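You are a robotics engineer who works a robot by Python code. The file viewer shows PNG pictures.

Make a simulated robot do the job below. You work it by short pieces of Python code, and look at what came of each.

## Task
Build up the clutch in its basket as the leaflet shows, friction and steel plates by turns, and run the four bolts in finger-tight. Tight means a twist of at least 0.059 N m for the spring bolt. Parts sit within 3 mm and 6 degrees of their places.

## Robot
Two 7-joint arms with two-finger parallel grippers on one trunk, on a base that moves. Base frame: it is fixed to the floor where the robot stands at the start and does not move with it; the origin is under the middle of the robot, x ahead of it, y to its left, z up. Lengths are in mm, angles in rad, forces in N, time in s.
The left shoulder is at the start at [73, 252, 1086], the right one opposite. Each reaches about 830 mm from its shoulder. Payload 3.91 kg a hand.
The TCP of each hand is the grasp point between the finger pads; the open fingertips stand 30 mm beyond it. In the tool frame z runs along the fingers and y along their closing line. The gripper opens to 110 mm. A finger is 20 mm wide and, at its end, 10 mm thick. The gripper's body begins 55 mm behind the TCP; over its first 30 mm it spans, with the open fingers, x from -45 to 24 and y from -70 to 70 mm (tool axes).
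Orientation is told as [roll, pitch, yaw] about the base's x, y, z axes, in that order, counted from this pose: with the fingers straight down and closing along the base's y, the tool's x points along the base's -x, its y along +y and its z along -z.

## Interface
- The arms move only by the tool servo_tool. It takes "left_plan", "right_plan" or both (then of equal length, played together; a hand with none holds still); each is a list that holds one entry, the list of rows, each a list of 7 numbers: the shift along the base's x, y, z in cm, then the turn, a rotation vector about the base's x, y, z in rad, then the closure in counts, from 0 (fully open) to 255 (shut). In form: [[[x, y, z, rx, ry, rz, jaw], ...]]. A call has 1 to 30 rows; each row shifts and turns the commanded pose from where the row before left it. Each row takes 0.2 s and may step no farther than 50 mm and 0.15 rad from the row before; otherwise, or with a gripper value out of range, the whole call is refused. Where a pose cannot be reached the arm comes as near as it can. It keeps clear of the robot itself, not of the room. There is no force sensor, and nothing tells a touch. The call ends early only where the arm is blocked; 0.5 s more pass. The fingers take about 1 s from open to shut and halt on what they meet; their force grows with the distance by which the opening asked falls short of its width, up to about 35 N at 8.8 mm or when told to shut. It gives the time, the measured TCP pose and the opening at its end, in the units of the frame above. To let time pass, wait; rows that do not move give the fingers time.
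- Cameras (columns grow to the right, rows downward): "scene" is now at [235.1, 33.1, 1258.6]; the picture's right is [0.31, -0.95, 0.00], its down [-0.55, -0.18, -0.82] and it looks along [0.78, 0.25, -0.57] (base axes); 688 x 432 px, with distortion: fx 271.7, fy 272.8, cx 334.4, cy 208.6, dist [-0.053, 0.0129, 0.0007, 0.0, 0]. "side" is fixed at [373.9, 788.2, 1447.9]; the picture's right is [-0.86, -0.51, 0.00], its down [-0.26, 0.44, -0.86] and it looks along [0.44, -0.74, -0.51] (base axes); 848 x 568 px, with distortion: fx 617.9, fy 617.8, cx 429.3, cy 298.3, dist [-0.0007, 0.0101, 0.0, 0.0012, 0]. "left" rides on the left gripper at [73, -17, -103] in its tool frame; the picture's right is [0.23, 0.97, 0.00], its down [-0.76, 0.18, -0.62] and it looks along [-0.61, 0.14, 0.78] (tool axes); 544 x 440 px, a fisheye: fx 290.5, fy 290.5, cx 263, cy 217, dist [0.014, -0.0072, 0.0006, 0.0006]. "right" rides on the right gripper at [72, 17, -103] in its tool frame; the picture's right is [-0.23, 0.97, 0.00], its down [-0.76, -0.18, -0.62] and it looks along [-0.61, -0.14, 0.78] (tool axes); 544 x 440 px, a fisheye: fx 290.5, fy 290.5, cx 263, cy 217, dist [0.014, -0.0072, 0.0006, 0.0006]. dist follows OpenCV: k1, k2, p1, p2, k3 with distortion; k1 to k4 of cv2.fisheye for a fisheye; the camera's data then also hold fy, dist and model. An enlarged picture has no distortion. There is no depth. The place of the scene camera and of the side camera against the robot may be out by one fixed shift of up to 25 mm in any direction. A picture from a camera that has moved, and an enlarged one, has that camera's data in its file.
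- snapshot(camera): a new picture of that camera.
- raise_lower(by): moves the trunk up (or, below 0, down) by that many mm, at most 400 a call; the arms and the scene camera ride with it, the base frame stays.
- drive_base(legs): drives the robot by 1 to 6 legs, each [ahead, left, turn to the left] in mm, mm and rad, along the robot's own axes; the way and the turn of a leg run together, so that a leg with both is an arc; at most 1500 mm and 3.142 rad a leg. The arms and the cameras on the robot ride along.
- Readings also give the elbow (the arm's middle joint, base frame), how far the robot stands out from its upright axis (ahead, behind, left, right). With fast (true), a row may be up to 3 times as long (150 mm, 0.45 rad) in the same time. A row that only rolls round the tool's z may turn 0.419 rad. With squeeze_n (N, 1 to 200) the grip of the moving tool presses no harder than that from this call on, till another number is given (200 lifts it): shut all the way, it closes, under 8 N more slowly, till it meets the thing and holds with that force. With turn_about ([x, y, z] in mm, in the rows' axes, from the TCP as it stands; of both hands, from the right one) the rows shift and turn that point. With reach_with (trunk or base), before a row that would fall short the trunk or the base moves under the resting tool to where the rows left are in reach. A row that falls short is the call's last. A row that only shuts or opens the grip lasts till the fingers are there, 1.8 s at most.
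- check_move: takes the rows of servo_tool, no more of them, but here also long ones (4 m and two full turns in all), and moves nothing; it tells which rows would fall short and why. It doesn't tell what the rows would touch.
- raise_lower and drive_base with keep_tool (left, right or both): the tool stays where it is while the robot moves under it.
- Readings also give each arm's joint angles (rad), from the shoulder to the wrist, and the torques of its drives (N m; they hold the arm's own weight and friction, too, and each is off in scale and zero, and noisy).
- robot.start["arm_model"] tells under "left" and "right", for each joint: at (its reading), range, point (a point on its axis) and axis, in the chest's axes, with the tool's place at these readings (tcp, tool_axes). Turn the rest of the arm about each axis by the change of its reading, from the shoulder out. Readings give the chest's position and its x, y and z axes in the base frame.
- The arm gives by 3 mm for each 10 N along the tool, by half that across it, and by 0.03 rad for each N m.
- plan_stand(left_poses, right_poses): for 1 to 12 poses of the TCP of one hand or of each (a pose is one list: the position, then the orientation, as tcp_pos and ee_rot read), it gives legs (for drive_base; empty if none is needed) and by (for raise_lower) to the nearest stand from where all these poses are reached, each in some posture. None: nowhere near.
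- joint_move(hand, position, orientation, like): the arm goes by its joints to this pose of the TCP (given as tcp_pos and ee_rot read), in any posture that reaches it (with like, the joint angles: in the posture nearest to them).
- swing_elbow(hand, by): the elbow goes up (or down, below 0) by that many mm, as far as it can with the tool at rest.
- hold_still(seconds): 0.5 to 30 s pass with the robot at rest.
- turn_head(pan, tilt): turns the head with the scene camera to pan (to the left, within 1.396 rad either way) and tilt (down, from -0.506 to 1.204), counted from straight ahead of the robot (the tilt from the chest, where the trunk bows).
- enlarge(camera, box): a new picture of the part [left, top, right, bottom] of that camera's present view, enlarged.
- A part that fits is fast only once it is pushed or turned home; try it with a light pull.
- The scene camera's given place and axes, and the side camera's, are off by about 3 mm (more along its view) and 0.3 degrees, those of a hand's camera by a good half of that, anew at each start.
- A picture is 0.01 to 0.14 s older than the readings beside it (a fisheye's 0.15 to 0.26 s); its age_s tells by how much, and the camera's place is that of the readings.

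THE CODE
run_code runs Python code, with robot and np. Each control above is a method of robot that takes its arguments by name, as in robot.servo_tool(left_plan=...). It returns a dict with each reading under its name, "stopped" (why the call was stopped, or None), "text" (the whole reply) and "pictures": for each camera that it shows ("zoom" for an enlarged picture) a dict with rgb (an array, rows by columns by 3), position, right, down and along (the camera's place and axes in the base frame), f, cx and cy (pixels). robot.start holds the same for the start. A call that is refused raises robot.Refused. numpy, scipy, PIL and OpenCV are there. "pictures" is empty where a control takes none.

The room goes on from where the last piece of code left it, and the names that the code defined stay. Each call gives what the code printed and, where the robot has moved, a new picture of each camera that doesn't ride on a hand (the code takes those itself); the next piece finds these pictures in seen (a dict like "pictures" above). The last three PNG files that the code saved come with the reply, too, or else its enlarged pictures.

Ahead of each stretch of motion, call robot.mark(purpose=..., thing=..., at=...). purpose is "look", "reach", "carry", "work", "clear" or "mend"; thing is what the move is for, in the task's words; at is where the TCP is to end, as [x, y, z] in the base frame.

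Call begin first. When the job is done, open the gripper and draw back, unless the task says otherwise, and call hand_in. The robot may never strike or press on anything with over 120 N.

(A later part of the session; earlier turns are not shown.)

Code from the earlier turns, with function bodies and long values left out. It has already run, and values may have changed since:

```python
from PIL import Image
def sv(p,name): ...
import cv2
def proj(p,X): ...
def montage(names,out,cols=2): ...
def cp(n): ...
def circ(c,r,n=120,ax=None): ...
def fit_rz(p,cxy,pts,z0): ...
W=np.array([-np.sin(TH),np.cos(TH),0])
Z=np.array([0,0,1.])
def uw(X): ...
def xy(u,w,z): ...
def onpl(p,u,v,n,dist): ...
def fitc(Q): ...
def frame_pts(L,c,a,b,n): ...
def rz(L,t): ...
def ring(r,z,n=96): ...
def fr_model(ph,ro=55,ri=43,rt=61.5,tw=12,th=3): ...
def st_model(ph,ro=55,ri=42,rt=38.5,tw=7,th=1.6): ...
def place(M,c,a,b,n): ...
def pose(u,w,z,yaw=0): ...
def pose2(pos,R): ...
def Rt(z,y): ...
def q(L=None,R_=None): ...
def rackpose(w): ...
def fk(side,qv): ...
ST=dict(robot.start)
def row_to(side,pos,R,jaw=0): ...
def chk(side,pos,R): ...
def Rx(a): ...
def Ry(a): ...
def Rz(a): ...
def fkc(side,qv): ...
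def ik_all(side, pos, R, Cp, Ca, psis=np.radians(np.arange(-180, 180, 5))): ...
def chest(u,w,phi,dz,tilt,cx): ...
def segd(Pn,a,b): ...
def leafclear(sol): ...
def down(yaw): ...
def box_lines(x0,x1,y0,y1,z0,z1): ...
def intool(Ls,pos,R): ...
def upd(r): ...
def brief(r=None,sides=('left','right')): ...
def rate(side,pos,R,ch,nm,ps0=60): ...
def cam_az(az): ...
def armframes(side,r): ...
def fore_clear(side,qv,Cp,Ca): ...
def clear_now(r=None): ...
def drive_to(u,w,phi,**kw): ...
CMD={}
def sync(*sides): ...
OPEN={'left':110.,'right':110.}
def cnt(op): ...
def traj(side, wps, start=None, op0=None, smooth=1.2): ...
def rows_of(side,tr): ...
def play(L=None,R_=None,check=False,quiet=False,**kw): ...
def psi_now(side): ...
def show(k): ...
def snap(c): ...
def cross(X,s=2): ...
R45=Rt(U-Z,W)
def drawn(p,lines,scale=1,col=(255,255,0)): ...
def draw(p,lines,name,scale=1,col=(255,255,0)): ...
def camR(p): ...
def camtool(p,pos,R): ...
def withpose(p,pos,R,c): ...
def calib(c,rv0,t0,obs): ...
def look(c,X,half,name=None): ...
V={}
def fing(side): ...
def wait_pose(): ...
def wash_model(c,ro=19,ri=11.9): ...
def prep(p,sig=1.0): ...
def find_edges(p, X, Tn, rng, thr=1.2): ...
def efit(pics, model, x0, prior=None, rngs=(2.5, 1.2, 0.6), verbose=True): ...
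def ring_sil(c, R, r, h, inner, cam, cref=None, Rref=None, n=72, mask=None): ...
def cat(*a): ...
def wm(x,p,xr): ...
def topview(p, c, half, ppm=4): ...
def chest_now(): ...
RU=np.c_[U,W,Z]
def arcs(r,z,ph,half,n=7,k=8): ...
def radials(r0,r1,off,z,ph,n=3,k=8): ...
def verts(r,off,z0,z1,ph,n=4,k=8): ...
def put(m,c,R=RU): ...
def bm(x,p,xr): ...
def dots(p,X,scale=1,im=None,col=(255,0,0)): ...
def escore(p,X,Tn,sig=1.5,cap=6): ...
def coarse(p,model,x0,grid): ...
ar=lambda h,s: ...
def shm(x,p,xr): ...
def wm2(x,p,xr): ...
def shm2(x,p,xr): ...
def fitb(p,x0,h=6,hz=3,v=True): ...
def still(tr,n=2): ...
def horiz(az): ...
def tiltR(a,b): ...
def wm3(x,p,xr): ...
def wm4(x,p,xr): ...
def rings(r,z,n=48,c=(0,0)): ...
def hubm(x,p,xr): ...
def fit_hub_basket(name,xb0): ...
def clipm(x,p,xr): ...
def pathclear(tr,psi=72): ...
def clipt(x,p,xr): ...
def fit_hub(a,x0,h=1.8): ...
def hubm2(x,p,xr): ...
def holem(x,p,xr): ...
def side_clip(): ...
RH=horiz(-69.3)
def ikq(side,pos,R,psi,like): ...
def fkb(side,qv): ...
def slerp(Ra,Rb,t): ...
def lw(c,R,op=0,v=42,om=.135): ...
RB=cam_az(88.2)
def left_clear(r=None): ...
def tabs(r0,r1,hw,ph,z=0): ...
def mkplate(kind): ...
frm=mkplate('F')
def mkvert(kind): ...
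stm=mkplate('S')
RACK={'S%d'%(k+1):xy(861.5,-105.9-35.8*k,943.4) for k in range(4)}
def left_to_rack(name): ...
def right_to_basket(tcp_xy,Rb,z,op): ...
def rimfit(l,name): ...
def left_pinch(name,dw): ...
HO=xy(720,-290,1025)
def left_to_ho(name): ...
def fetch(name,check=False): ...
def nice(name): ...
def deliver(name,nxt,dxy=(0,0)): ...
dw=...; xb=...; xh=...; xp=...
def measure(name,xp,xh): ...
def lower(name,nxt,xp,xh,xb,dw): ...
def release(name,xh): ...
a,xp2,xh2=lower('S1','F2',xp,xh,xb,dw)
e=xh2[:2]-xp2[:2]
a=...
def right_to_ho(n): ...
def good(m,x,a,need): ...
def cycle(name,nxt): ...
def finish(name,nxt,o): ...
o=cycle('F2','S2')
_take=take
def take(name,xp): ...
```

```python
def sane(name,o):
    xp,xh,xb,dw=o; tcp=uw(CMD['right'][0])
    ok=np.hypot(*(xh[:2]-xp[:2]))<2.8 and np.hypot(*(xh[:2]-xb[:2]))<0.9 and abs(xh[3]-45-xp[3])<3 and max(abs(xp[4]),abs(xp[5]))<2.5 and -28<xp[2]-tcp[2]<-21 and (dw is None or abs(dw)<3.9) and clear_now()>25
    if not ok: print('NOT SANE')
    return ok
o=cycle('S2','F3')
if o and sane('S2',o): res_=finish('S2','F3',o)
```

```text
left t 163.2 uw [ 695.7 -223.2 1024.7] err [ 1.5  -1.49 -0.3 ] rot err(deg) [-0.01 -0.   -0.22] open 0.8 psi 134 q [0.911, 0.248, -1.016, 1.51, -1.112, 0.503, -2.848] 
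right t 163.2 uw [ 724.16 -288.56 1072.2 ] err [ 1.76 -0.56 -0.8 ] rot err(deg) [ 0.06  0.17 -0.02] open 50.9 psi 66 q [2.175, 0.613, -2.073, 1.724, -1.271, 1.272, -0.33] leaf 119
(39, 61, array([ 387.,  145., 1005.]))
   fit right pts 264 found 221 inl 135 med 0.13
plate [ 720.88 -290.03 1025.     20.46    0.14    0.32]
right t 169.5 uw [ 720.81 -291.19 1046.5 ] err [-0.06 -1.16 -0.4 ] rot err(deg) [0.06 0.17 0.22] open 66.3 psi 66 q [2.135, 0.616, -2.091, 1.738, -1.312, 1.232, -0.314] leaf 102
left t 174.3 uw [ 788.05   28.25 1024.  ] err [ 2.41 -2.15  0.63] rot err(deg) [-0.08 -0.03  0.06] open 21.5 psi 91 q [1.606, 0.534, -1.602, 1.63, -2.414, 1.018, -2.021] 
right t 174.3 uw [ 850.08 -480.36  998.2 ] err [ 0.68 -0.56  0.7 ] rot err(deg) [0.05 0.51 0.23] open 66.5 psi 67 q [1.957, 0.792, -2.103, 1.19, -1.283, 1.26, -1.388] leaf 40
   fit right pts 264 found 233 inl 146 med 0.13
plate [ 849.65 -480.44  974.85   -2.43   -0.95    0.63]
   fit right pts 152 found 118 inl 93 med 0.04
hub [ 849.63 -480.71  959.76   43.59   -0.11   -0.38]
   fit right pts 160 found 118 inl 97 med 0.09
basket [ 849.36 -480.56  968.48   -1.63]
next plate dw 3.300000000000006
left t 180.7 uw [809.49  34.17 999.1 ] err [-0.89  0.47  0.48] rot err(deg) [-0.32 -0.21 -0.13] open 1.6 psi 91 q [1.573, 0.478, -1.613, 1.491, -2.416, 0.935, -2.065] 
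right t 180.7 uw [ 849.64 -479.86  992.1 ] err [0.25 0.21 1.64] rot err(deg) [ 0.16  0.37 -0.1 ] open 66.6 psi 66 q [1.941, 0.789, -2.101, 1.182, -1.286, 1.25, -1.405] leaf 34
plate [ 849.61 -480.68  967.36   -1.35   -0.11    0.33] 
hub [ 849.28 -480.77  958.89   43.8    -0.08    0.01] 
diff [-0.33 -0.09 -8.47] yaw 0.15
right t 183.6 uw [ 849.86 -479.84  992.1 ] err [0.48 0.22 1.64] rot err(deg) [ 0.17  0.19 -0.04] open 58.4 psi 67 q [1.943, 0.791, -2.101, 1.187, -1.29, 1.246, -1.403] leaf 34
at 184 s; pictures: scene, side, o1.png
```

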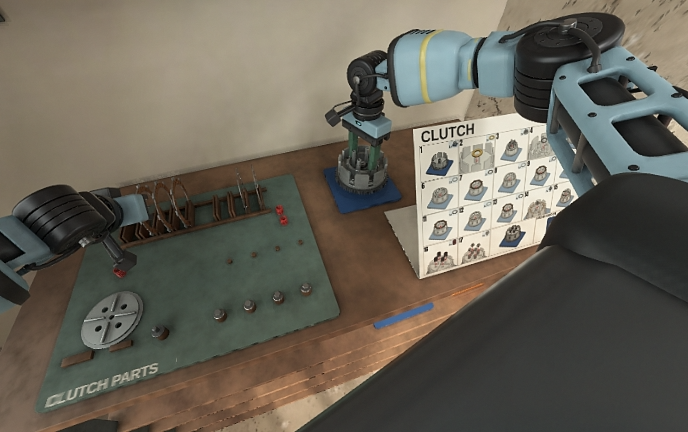

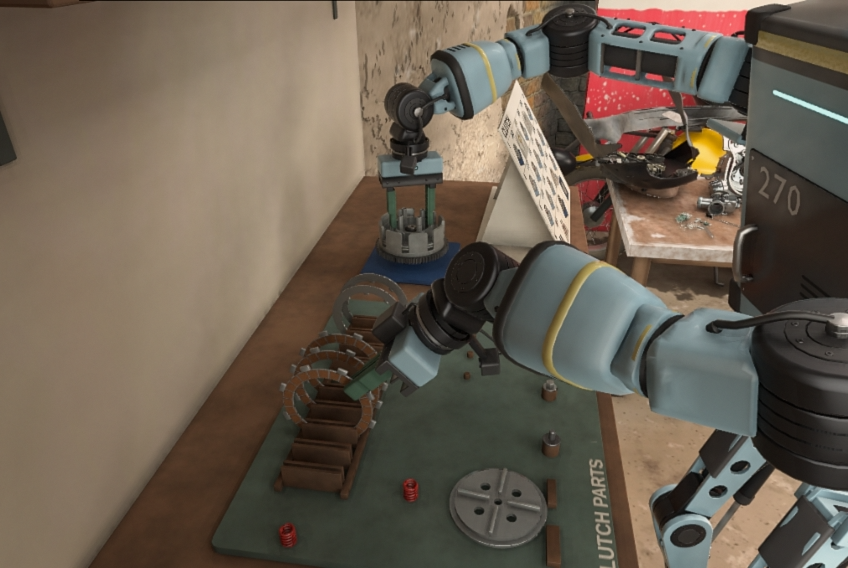

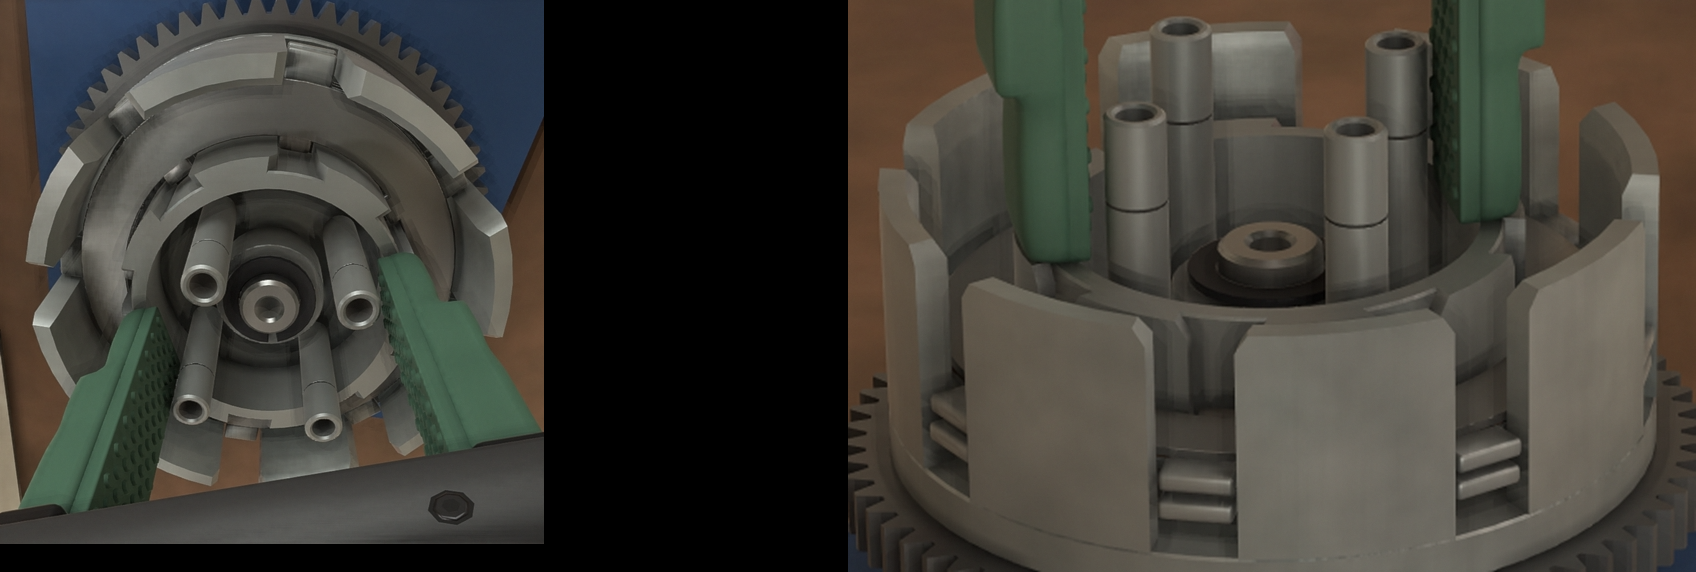

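```python
for k in('S3','S4','F4','F5'): RACK[k]=RACK[k]+2*W
_lower=lower
def lower(name,nxt,xp,xh,xb,dw):
    xh2=xh.copy(); xh2[2]+=0.7; return _lower(name,nxt,xp,xh2,xb,dw)
o=cycle('F3','S3')
if o and sane('F3',o): res_=finish('F3','S3',o)
```

```text
left t 188.3 uw [ 695.29 -223.68 1026.5 ] err [ 1.09 -1.97  1.5 ] rot err(deg) [0.04 0.02 0.01] open 1.6 psi 133 q [0.913, 0.251, -1.03, 1.513, -1.108, 0.489, -2.845] 
right t 188.3 uw [ 721.61 -289.24 1075.1 ] err [-0.79 -1.24  2.1 ] rot err(deg) [0.   0.06 0.15] open 50.2 psi 67 q [2.166, 0.613, -2.061, 1.723, -1.274, 1.286, -0.328] leaf 120
(40, 62, array([ 386.,  146., 1007.]))
   fit right pts 264 found 192 inl 86 med 0.23
plate [ 719.03 -291.77 1019.14   -4.36    0.58    1.59]
POOR FIT 102
at 188 s; pictures: scene, side, o1.png
```

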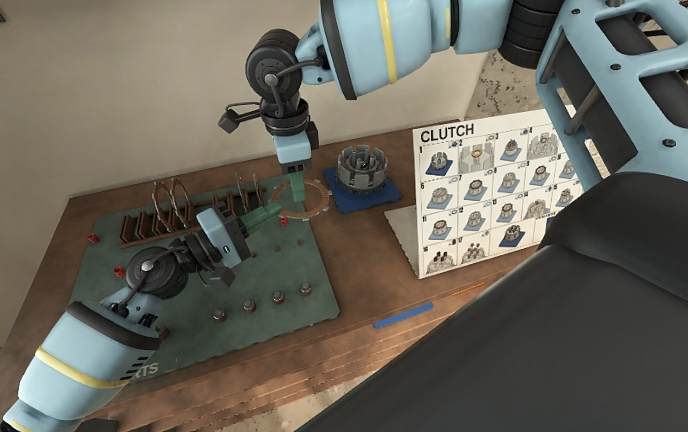

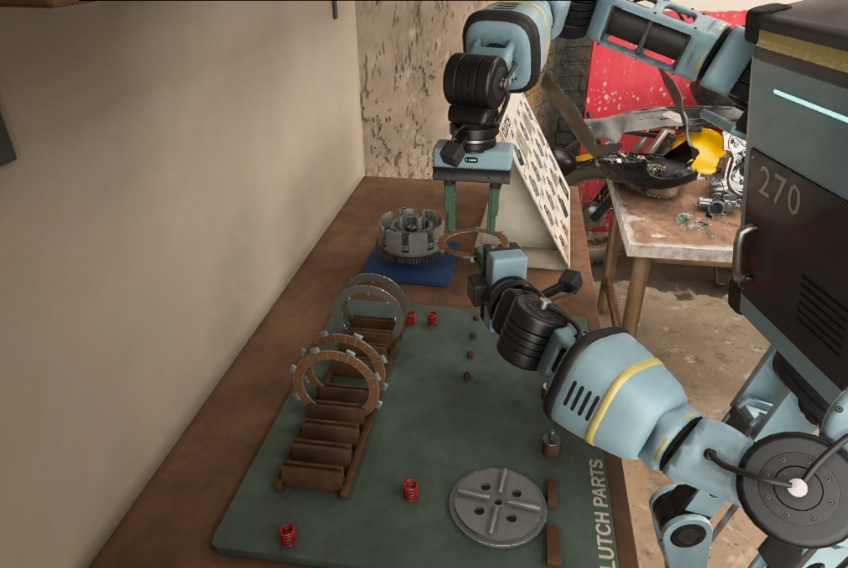

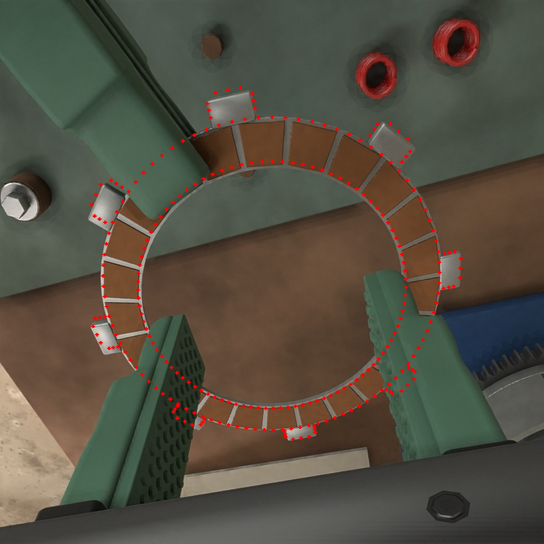

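```python
def fit_ho(a,name):
    m=frm if name[0]=='F' else stm; ph=-1.8 if name[0]=='F' else 20.7
    x1=coarse(a,m,[721,-289,HO[2]-1.5,ph,0,0],{0:ar(6,1.5),1:ar(6,1.5)})
    x1=coarse(a,m,x1,{0:ar(1.4,.7),1:ar(1.4,.7),2:ar(1.5,1.5),3:ar(4,2)})
    return efit([a],m,x1,prior=[3,3,3,3,1,1],rngs=(1.2,.8,.5))
a=V['ho']; xp=fit_ho(a,'F3'); print(xp,good(frm,xp,a,110))
b=look('side',HO,45); x1=coarse(b,frm,[xp[0]-2,xp[1]-2,HO[2]-2,xp[3],0,0],{0:ar(2,.5),2:ar(3,.5)}); print('side',efit([b],frm,x1,prior=[3,.3,3,3,2,2],rngs=(1.2,.7,.4)))
montage([dots(a,frm(xp,a,xp)[0]),drawn(b,fing('right'))],'o1.png')
```

```text
fit right pts 264 found 225 inl 132 med 0.15
[ 719.29 -292.52 1019.94   -4.38    2.01    3.15] True
   fit side pts 264 found 150 inl 92 med 0.13
side [ 717.74 -294.41 1019.82   -4.29    0.34   -0.11]
at 188 s; pictures: o1.png
```

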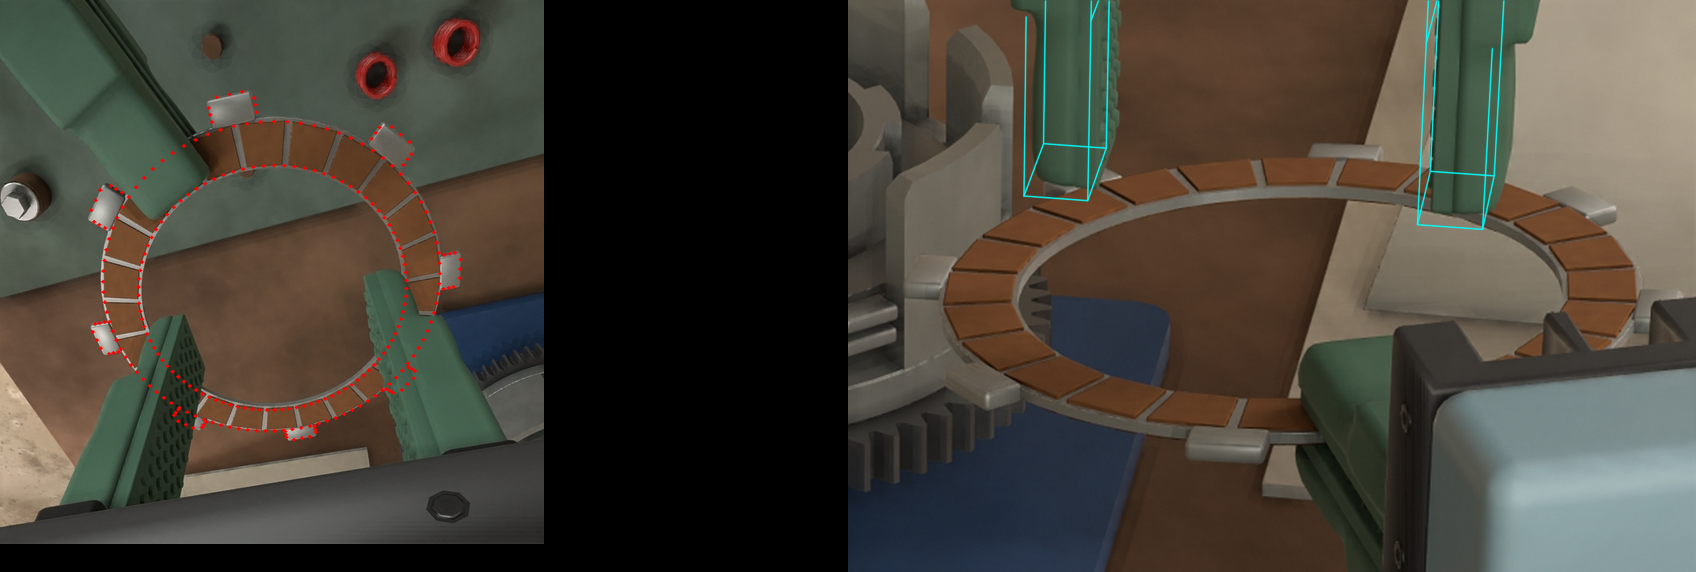

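```python
x1=coarse(b,frm,[717.7,-294.4,1020,-4.3,1.5,1.5],{2:ar(3,.75),4:ar(3,1),5:ar(3,1)}); xs_=efit([b],frm,x1,prior=[3,.3,3,3,5,5],rngs=(1.2,.7,.4)); print('side',xs_)
c=look('scene',HO,70); x1=coarse(c,frm,np.r_[xs_[:2],xs_[2:]],{0:ar(3,1),1:ar(3,1)}); xc_=efit([c],frm,x1,prior=[3,3,.3,3,5,5],rngs=(1.2,.7,.4)); print('scene',xc_)
print('hand',efit([a],frm,np.r_[xp[:4],xs_[4:]],prior=[3,3,3,3,5,5],rngs=(1.2,.8,.5)))
l=look('left',HO-35*RH[:,2],60)
montage([dots(b,frm(xs_,b,xs_)[0]),drawn(l,fing('left'))],'o1.png')
```

```text
fit side pts 264 found 186 inl 120 med 0.13
side [ 717.46 -291.12 1022.99   -4.45    2.59    2.51]
   fit scene pts 264 found 214 inl 121 med 0.17
scene [ 718.74 -294.27 1020.39   -4.32    2.7     2.42]
   fit right pts 264 found 213 inl 140 med 0.11
hand [ 719.25 -292.47 1019.36   -4.39    2.63    2.44]
at 188 s; pictures: o1.png
```

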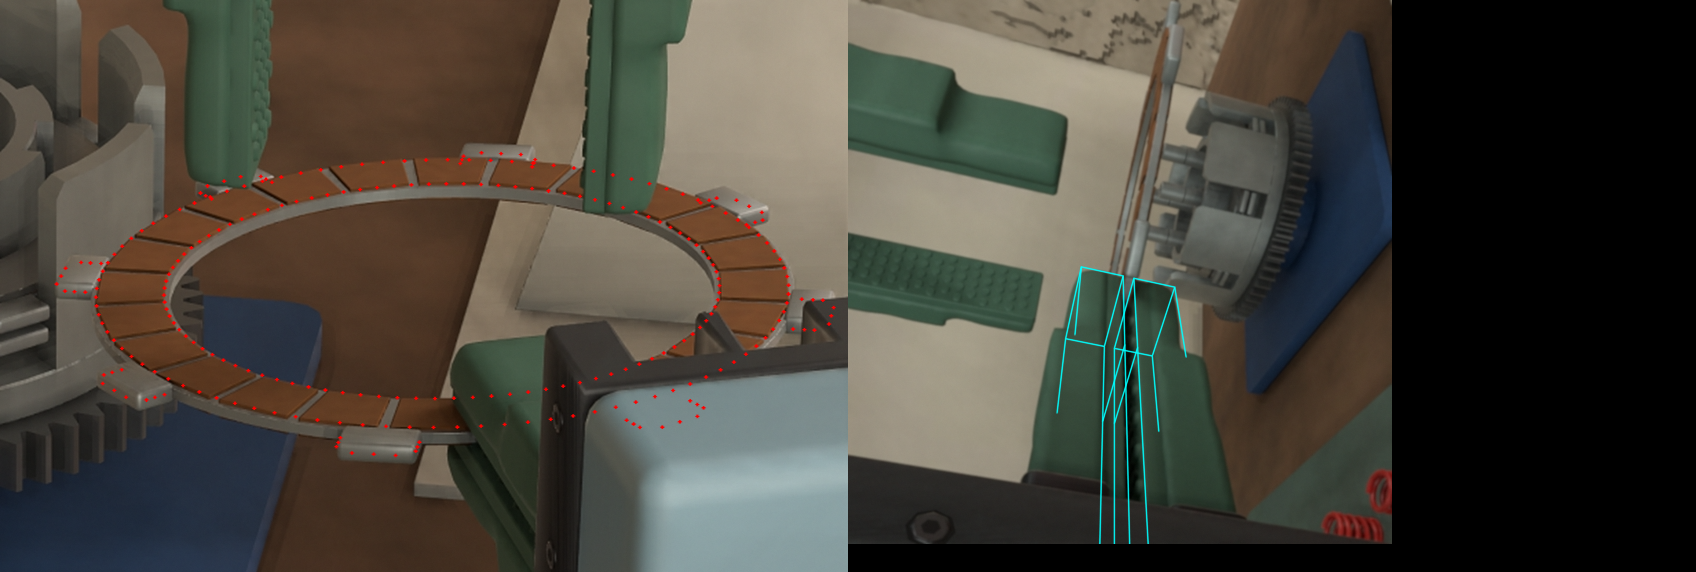

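```python
def take(name,xp):
    ph=-1.8 if name[0]=='F' else 20.7; tilted=np.hypot(xp[4],xp[5])>1.0
    Tl=tiltR(xp[4],xp[5])@RU.T if tilted else np.eye(3); n=Tl@Z
    c=xy(xp[0],xp[1],min(xp[2],HO[2]-1.5)); g=c+23.4*n
    Rg=Tl@cam_az(88.2+xp[3]-ph); op=77 if name[0]=='F' else 75
    robot.mark(purpose='reach',thing=nice(name),at=[float(v) for v in g])
    tr=traj('right',[(g+12*n,Rg,50,12),(g,Rg,52,8)]); tr+=[(g,Rg,52),(g,Rg,op),(g,Rg,op)]
    play(R_=tr)
    if not 63<ST['right_opening']<70.5: print('NO HOLD'); return False
    return True
def deliver(name,nxt):
    op=OPEN['right']; gl=CMD['left'][0]; g,Rg=CMD['right']
    Rb=RB if name[0]=='F' else cam_az(111.2)
    T=xy(849.3,-480.3,0)
    robot.mark(purpose='carry',thing=nice(name),at=[float(v) for v in T+Z*991])
    tl=[(gl,RH,18)]*2; tr=[(g,Rg,op)]*2
    OPEN['left']=18
    tl+=left_to_rack(nxt) if nxt else left_park()
    tr+=still(right_to_basket(T,Rb,998,op))
    play(L=still(tl),R_=tr)
    m=frm if name[0]=='F' else stm
    a=look('right',T+Z*972,68,'hov'); tcp=uw(CMD['right'][0])
    x1=coarse(a,m,[tcp[0],tcp[1],tcp[2]-23.8,-1.6,0,0],{0:ar(.8,.8),1:ar(2.4,.8),2:ar(1.5,1.5),3:ar(1,1)})
    xp=efit([a],m,x1,prior=[3,3,3,3,4,4],rngs=(1.2,.8,.5)); print('plate',xp)
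    xh=fit_hub(a,[849.5,-480.4,960.3,43.4]); print('hub',xh); xb=fitb(a,[*xh[:2],xh[2]+8.8,-1.5],1.6,1.5); print('basket',xb)
    dw=None
    if nxt:
        l=look('left',RACK[nxt]-55*R45[:,2],50,'lpre'); dw,mm=rimfit(l,nxt); print('next plate dw',dw); V['lim']=dots(l,mm([dw],l,None)[0])
    return a,xp,xh,xb,dw
xp=np.array([719.25,-292.47,1019.4,-4.39,2.63,2.44])
if take('F3',xp):
    a,xp,xh,xb,dw=deliver('F3','S3'); o=(xp,xh,xb,dw)
    montage([dots(a,frm(xp,a,xp)[0]),V['lim']],'o2.png')
    if sane('F3',o): res_=finish('F3','S3',o)
```

```text
right t 194.8 uw [ 720.21 -294.51 1043.6 ] err [-0.03 -0.96  0.85] rot err(deg) [0.27 0.15 0.11] open 68.3 psi 67 q [2.115, 0.642, -2.087, 1.726, -1.269, 1.208, -0.318] leaf 91
left t 199.5 uw [ 785.22 -175.57 1021.1 ] err [ 0.09 -0.07  1.33] rot err(deg) [-0.16  0.31 -0.02] open 21.6 psi 89 q [1.642, 0.023, -1.689, 1.396, -2.44, 1.183, -1.768] 
right t 199.5 uw [ 849.13 -480.84  997.8 ] err [-0.17 -0.54 -0.2 ] rot err(deg) [0.4  0.1  0.04] open 68.4 psi 66 q [1.958, 0.794, -2.122, 1.199, -1.276, 1.243, -0.997] leaf 40
   fit right pts 264 found 208 inl 134 med 0.12
plate [ 849.44 -481.21  976.99   -1.55   -0.02    0.62]
   fit right pts 152 found 126 inl 95 med 0.04
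hub [ 850.34 -480.87  959.78   43.63   -0.29    0.06]
   fit right pts 160 found 100 inl 69 med 0.10
basket [ 850.37 -480.61  968.5    -1.55]
next plate dw -0.09999999999999654
left t 205.7 uw [ 811.05 -177.93  995.1 ] err [ 0.46 -2.33  0.79] rot err(deg) [0.33 0.19 0.01] open 0.4 psi 89 q [1.602, -0.038, -1.712, 1.229, -2.449, 1.091, -1.819] 
right t 205.7 uw [ 850.67 -480.5   991.8 ] err [ 0.44 -0.8   0.62] rot err(deg) [0.4  0.1  0.04] open 68.7 psi 66 q [1.943, 0.787, -2.121, 1.183, -1.274, 1.234, -1.004] leaf 36
plate [ 850.34 -480.58  970.16   -1.59   -0.08    0.59] 
hub [ 849.76 -480.34  959.74   42.25    0.22    0.22] 
diff [ -0.58   0.24 -10.42] yaw -1.16
NOT RELEASED
at 208 s; pictures: scene, side, o2.png, o1.png
```

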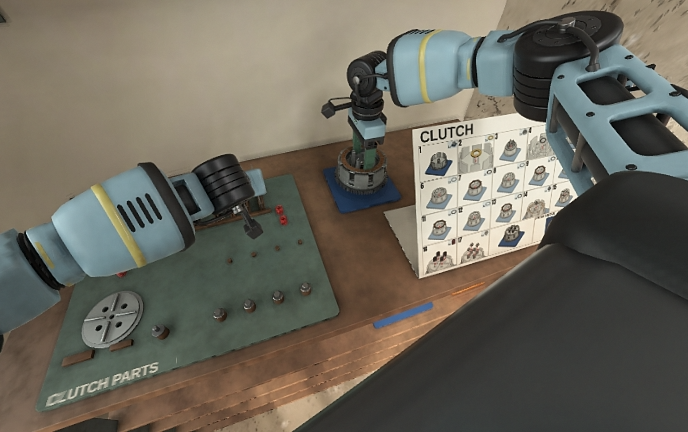

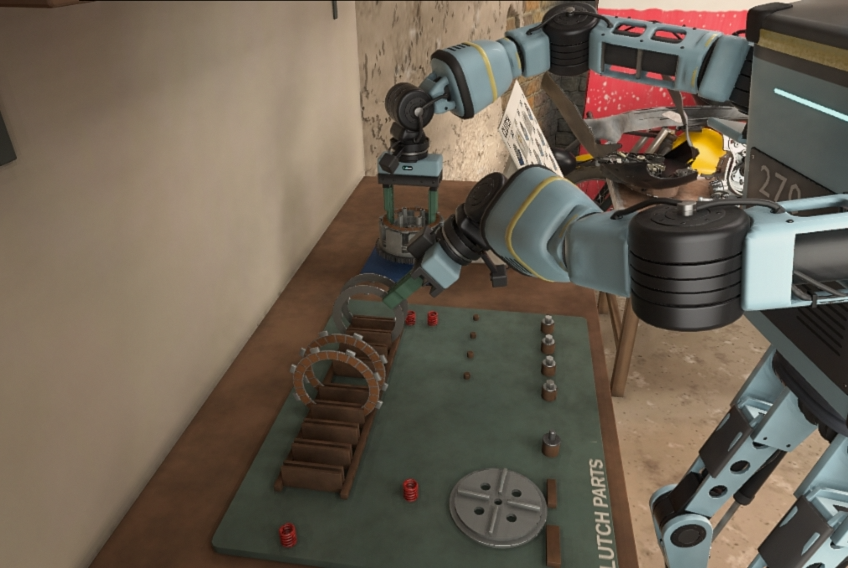

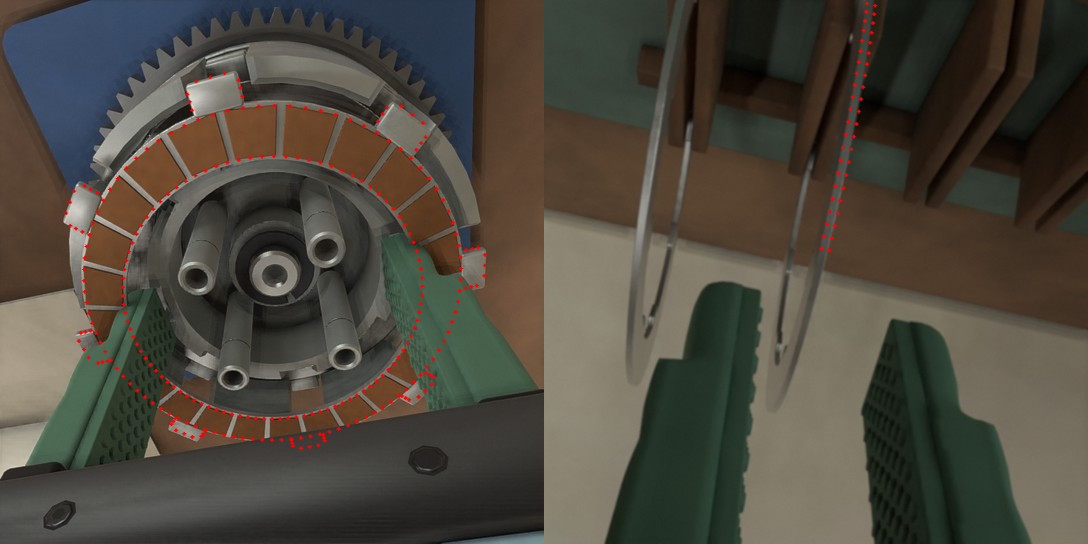

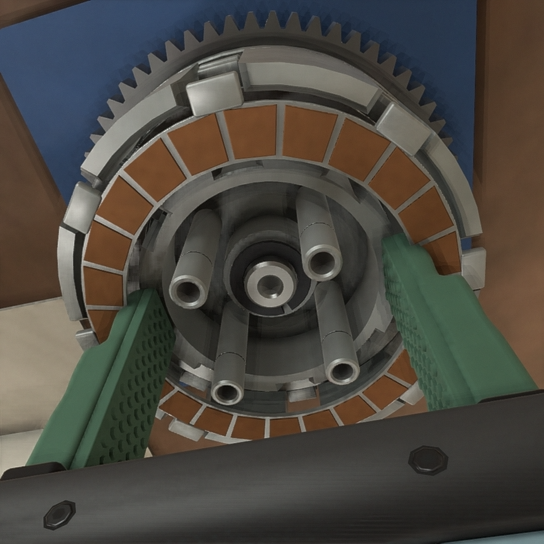

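```python
def measure(name,xp,xh):
    m=frm if name[0]=='F' else stm; tcp=CMD['right'][0]
    a=look('right',tcp-26*Z,68,'low')
    xp2=efit([a],m,xp,prior=[3,3,3,3,4,4],rngs=(1.2,.8,.5),verbose=False)
    x1=coarse(a,hubm2,[xh[0],xh[1],xh[2]-1,43.6,0,0],{0:ar(1.2,.4),1:ar(1.2,.4),2:ar(1,.5)})
    xh2=efit([a],hubm2,x1,prior=[3,3,3,3,.3,.3],rngs=(.6,.4),verbose=False)
    return a,xp2,xh2
a,xp2,xh2=measure('F3',res_[0],res_[1]); xb2=fitb(a,[*xh2[:2],xh2[2]+8.8,-1.5],.8,1.5); print(xp2,xh2,xb2)
if np.hypot(*(xb2[:2]-xp2[:2]))<0.8 and abs(xb2[3]-xp2[3])<0.6:
    a,b=release('F3',xh2); montage([a['rgb'],b['rgb']],'o1.png')
```

```text
fit right pts 160 found 126 inl 93 med 0.09
[ 850.34 -480.54  970.23   -1.59   -0.      0.69] [ 849.68 -480.42  959.41   43.57   -0.27    0.04] [ 849.73 -480.26  968.08   -1.63]
right t 211.9 uw [ 850.66 -480.27  991.9 ] err [ 0.43 -0.58  0.72] rot err(deg) [0.4  0.1  0.04] open 58.8 psi 66 q [1.943, 0.787, -2.121, 1.183, -1.274, 1.234, -1.004] leaf 36
at 212 s; pictures: scene, side, o1.png
```

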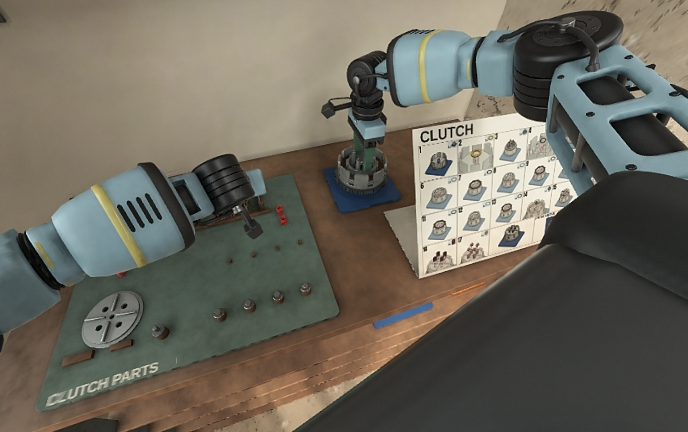

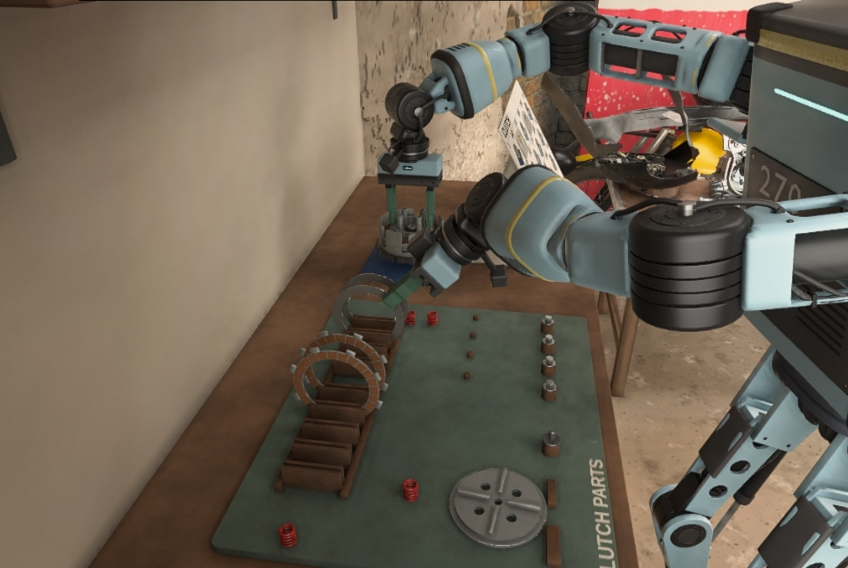

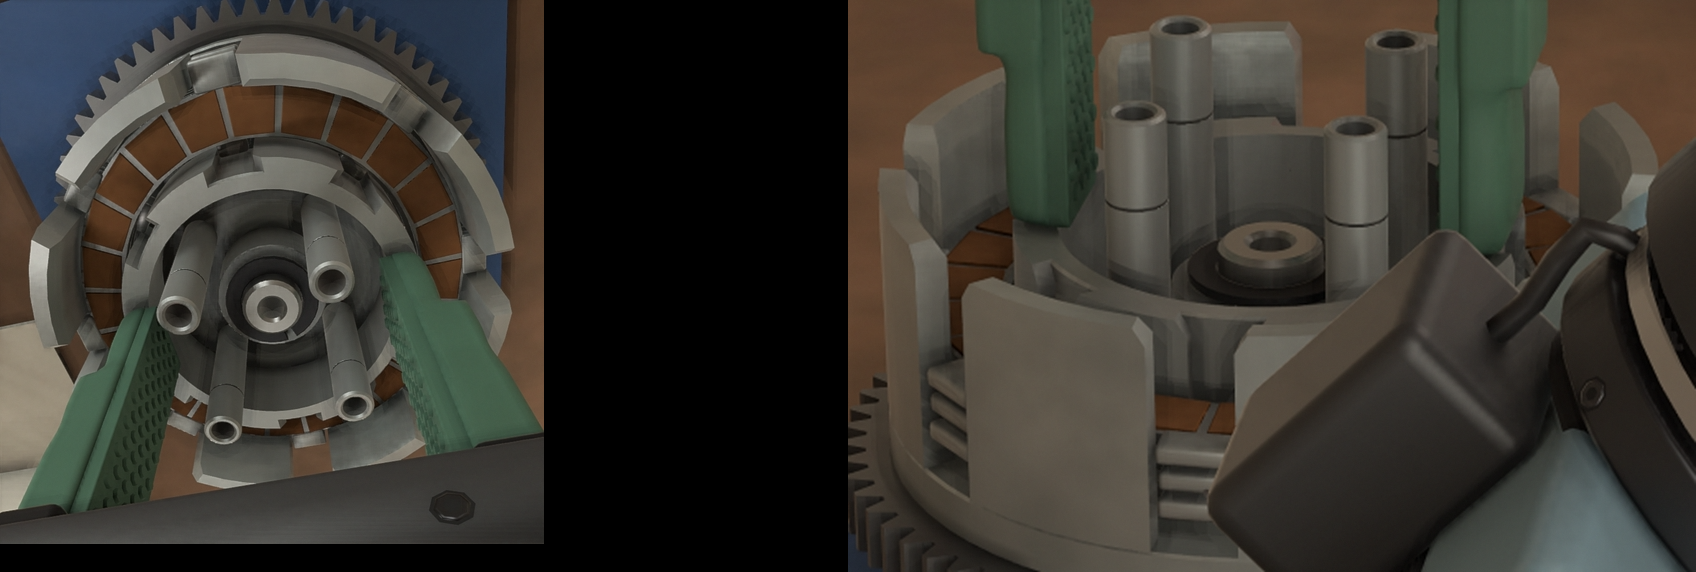

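```python
def left_pinch(name,dw):
    g=RACK[name]-70.5*R45[:,2]+dw*W
    return traj('left',[(g,R45,14,14)])+[(g,R45,14),(g,R45,0)],g
def fit_ho(a,name):
    m=frm if name[0]=='F' else stm; ph=-1.8 if name[0]=='F' else 20.7
    x1=coarse(a,m,[721,-288.5,HO[2]-1.5,ph,0,0],{0:ar(6,1.5),1:ar(6,1.5)})
    x1=coarse(a,m,x1,{0:ar(1.4,.7),1:ar(1.4,.7),2:ar(1.5,1.5),3:ar(4,2)})
    x=efit([a],m,x1,prior=[3,3,3,3,2,2],rngs=(1.5,1,.6,.5))
    return x
def fetch(name,check=False):
    tl=left_to_ho(name); tr=right_to_ho(len(tl))
    robot.mark(purpose='carry',thing=nice(name),at=[float(v) for v in tl[-1][0]])
    r=play(L=still(tl),R_=tr); print(left_clear())
    m=frm if name[0]=='F' else stm
    a=look('right',HO,72,'ho'); xp=fit_ho(a,name); print('plate',xp)
    return a,xp,dots(a,m(xp,a,xp)[0])
o=cycle('S3','F4')
if o and sane('S3',o): res_=finish('S3','F4',o)
```

```text
left t 216.6 uw [ 694.44 -222.58 1025.  ] err [ 0.24 -0.87  0.  ] rot err(deg) [-0.3  -0.05 -0.22] open 0.4 psi 134 q [0.895, 0.243, -1.012, 1.496, -1.093, 0.511, -2.876] 
right t 216.6 uw [ 721.89 -288.82 1073.4 ] err [-0.51 -0.82  0.4 ] rot err(deg) [0.06 0.23 0.15] open 51.1 psi 67 q [2.157, 0.609, -2.066, 1.717, -1.272, 1.278, -0.333] leaf 120
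(37, 60, array([ 384.,  144., 1005.]))
   fit right pts 264 found 214 inl 139 med 0.12
plate [ 721.56 -289.4  1022.27   20.62    0.02    0.18]
right t 222.9 uw [ 720.86 -290.02 1045.1 ] err [-0.7  -0.61 -0.57] rot err(deg) [0.01 0.4  0.23] open 66.2 psi 66 q [2.112, 0.611, -2.084, 1.724, -1.316, 1.236, -0.321] leaf 101
left t 227.9 uw [ 784.86   -3.29 1022.2 ] err [-0.77  0.16 -1.17] rot err(deg) [-0.08 -0.03 -0.17] open 21.7 psi 90 q [1.623, 0.464, -1.632, 1.628, -2.426, 1.054, -1.957] 
right t 227.9 uw [ 850.1  -482.42  998.3 ] err [ 0.8  -2.12  0.3 ] rot err(deg) [0.42 0.35 0.01] open 66.4 psi 68 q [1.943, 0.801, -2.08, 1.194, -1.299, 1.265, -1.396] leaf 36
   fit right pts 264 found 234 inl 163 med 0.12
plate [ 848.88 -479.28  974.67   -1.35   -0.04    0.01]
   fit right pts 152 found 118 inl 88 med 0.05
hub [ 849.96 -480.69  960.69   43.59   -0.32   -0.25]
   fit right pts 160 found 130 inl 96 med 0.12
basket [ 849.83 -480.47  969.47   -1.58]
next plate dw -0.7999999999999972
left t 234.1 uw [812.27  -5.76 996.  ] err [ 0.12 -1.51 -0.85] rot err(deg) [-0.12  0.19 -0.15] open 1.7 psi 90 q [1.587, 0.394, -1.644, 1.47, -2.431, 0.97, -1.998] 
right t 234.1 uw [ 851.31 -481.84  991.1 ] err [ 0.93 -0.13 -0.99] rot err(deg) [0.42 0.35 0.08] open 66.5 psi 67 q [1.929, 0.798, -2.079, 1.182, -1.299, 1.258, -1.405] leaf 32
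plate [ 850.   -480.73  968.69   -1.4    -0.18    0.1 ] 
hub [ 849.66 -480.86  960.14   43.54   -0.33   -0.19] 
diff [-0.34 -0.13 -8.55] yaw -0.06
right t 236.9 uw [ 851.22 -481.8   991.1 ] err [ 0.84 -0.09 -0.99] rot err(deg) [0.42 0.35 0.08] open 58.6 psi 67 q [1.929, 0.798, -2.079, 1.182, -1.299, 1.258, -1.405] leaf 32
at 237 s; pictures: scene, side, o1.png
```

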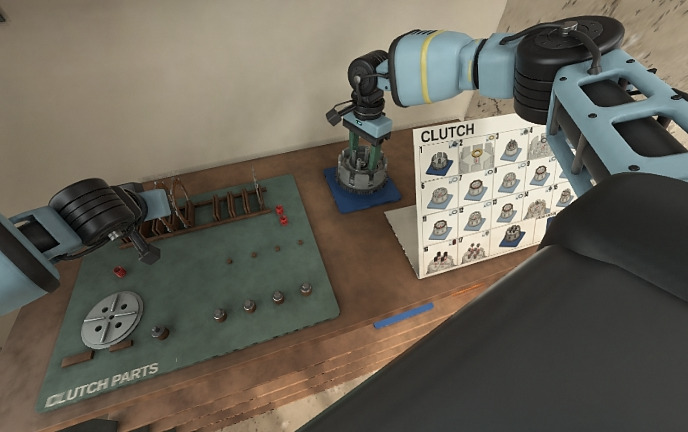

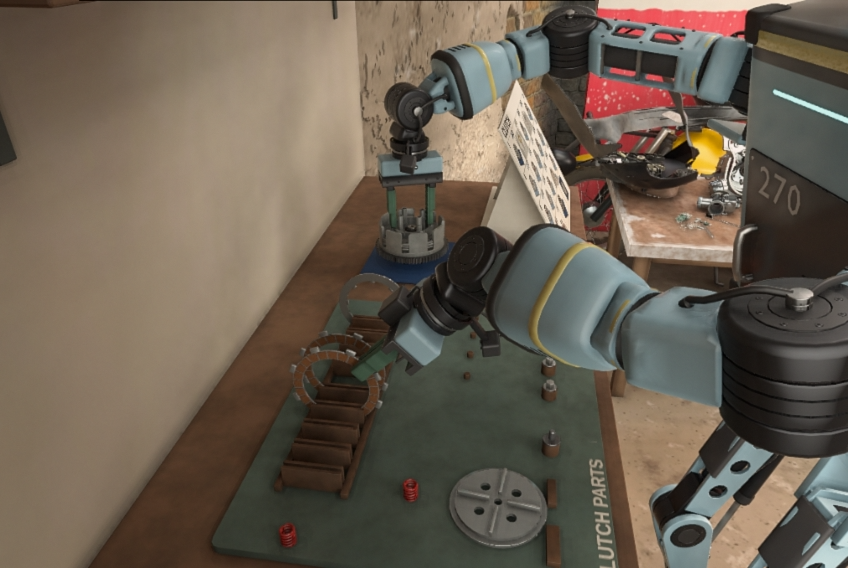

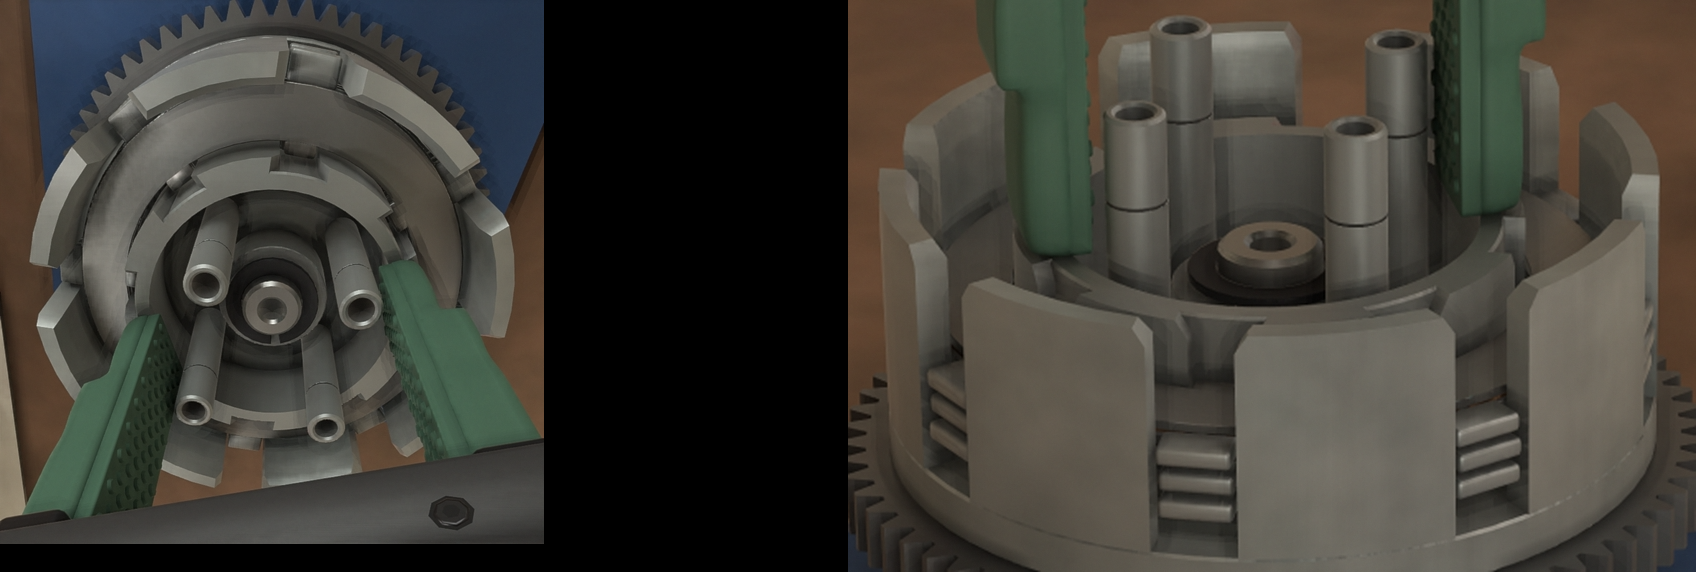

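```python
o=cycle('F4','S4')
if o and sane('F4',o): res_=finish('F4','S4',o)
```

```text
left t 241.7 uw [ 695.62 -221.01 1027.1 ] err [1.43 0.7  2.1 ] rot err(deg) [-0.2   0.17 -0.16] open 1.7 psi 133 q [0.911, 0.25, -1.019, 1.506, -1.101, 0.503, -2.852] 
right t 241.7 uw [ 720.51 -289.55 1073.  ] err [-1.89 -1.55  0.  ] rot err(deg) [-0.17  0.12  0.21] open 50.6 psi 67 q [2.168, 0.614, -2.065, 1.73, -1.279, 1.281, -0.325] leaf 119
(38, 61, array([ 385.,  147., 1005.]))
   fit right pts 264 found 213 inl 151 med 0.11
plate [ 723.36 -284.92 1024.66   -2.02    0.35   -0.06]
right t 248.0 uw [ 724.53 -285.8  1046.6 ] err [ 1.17 -0.87 -0.3 ] rot err(deg) [ 0.41  0.16 -0.08] open 68.6 psi 65 q [2.133, 0.597, -2.098, 1.719, -1.3, 1.222, -0.312] leaf 104
left t 252.7 uw [ 785.89 -212.47 1020.8 ] err [ 0.75 -1.17  1.03] rot err(deg) [ 0.04  0.31 -0.11] open 21.6 psi 86 q [1.676, -0.084, -1.731, 1.314, -2.405, 1.178, -1.73] 
right t 252.7 uw [ 849.18 -479.13  998.6 ] err [-0.12  1.17  0.6 ] rot err(deg) [-0.11  0.29  0.09] open 68.4 psi 66 q [1.957, 0.787, -2.112, 1.189, -1.281, 1.255, -0.997] leaf 39
   fit right pts 264 found 215 inl 143 med 0.12
plate [ 849.41 -480.48  975.77   -0.88    0.05    0.33]
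   fit right pts 152 found 126 inl 95 med 0.05
hub [ 848.88 -481.71  960.39   43.53    0.14   -0.15]
   fit right pts 160 found 118 inl 79 med 0.13
basket [ 848.97 -481.5   969.38   -1.58]
next plate dw -0.7999999999999972
left t 258.9 uw [ 812.98 -213.08  994.  ] err [ 1.33 -0.98  0.75] rot err(deg) [-0.16 -0.09 -0.02] open 0.6 psi 86 q [1.625, -0.143, -1.756, 1.134, -2.419, 1.07, -1.782] 
right t 258.9 uw [ 849.82 -482.31  992.9 ] err [ 0.97 -0.99  1.11] rot err(deg) [-0.05  0.23  0.34] open 68.5 psi 66 q [1.946, 0.791, -2.114, 1.189, -1.285, 1.244, -0.991] leaf 34
plate [ 848.97 -481.49  969.64   -1.65    0.1     0.56] 
hub [ 848.89 -480.95  959.33   44.24   -0.45   -0.57] 
diff [ -0.08   0.54 -10.31] yaw 0.88
right t 261.8 uw [ 849.77 -482.18  993.  ] err [ 0.91 -0.86  1.21] rot err(deg) [-0.05  0.23 -0.18] open 58.3 psi 66 q [1.946, 0.789, -2.114, 1.189, -1.285, 1.244, -0.983] leaf 34
at 262 s; pictures: scene, side, o1.png
```

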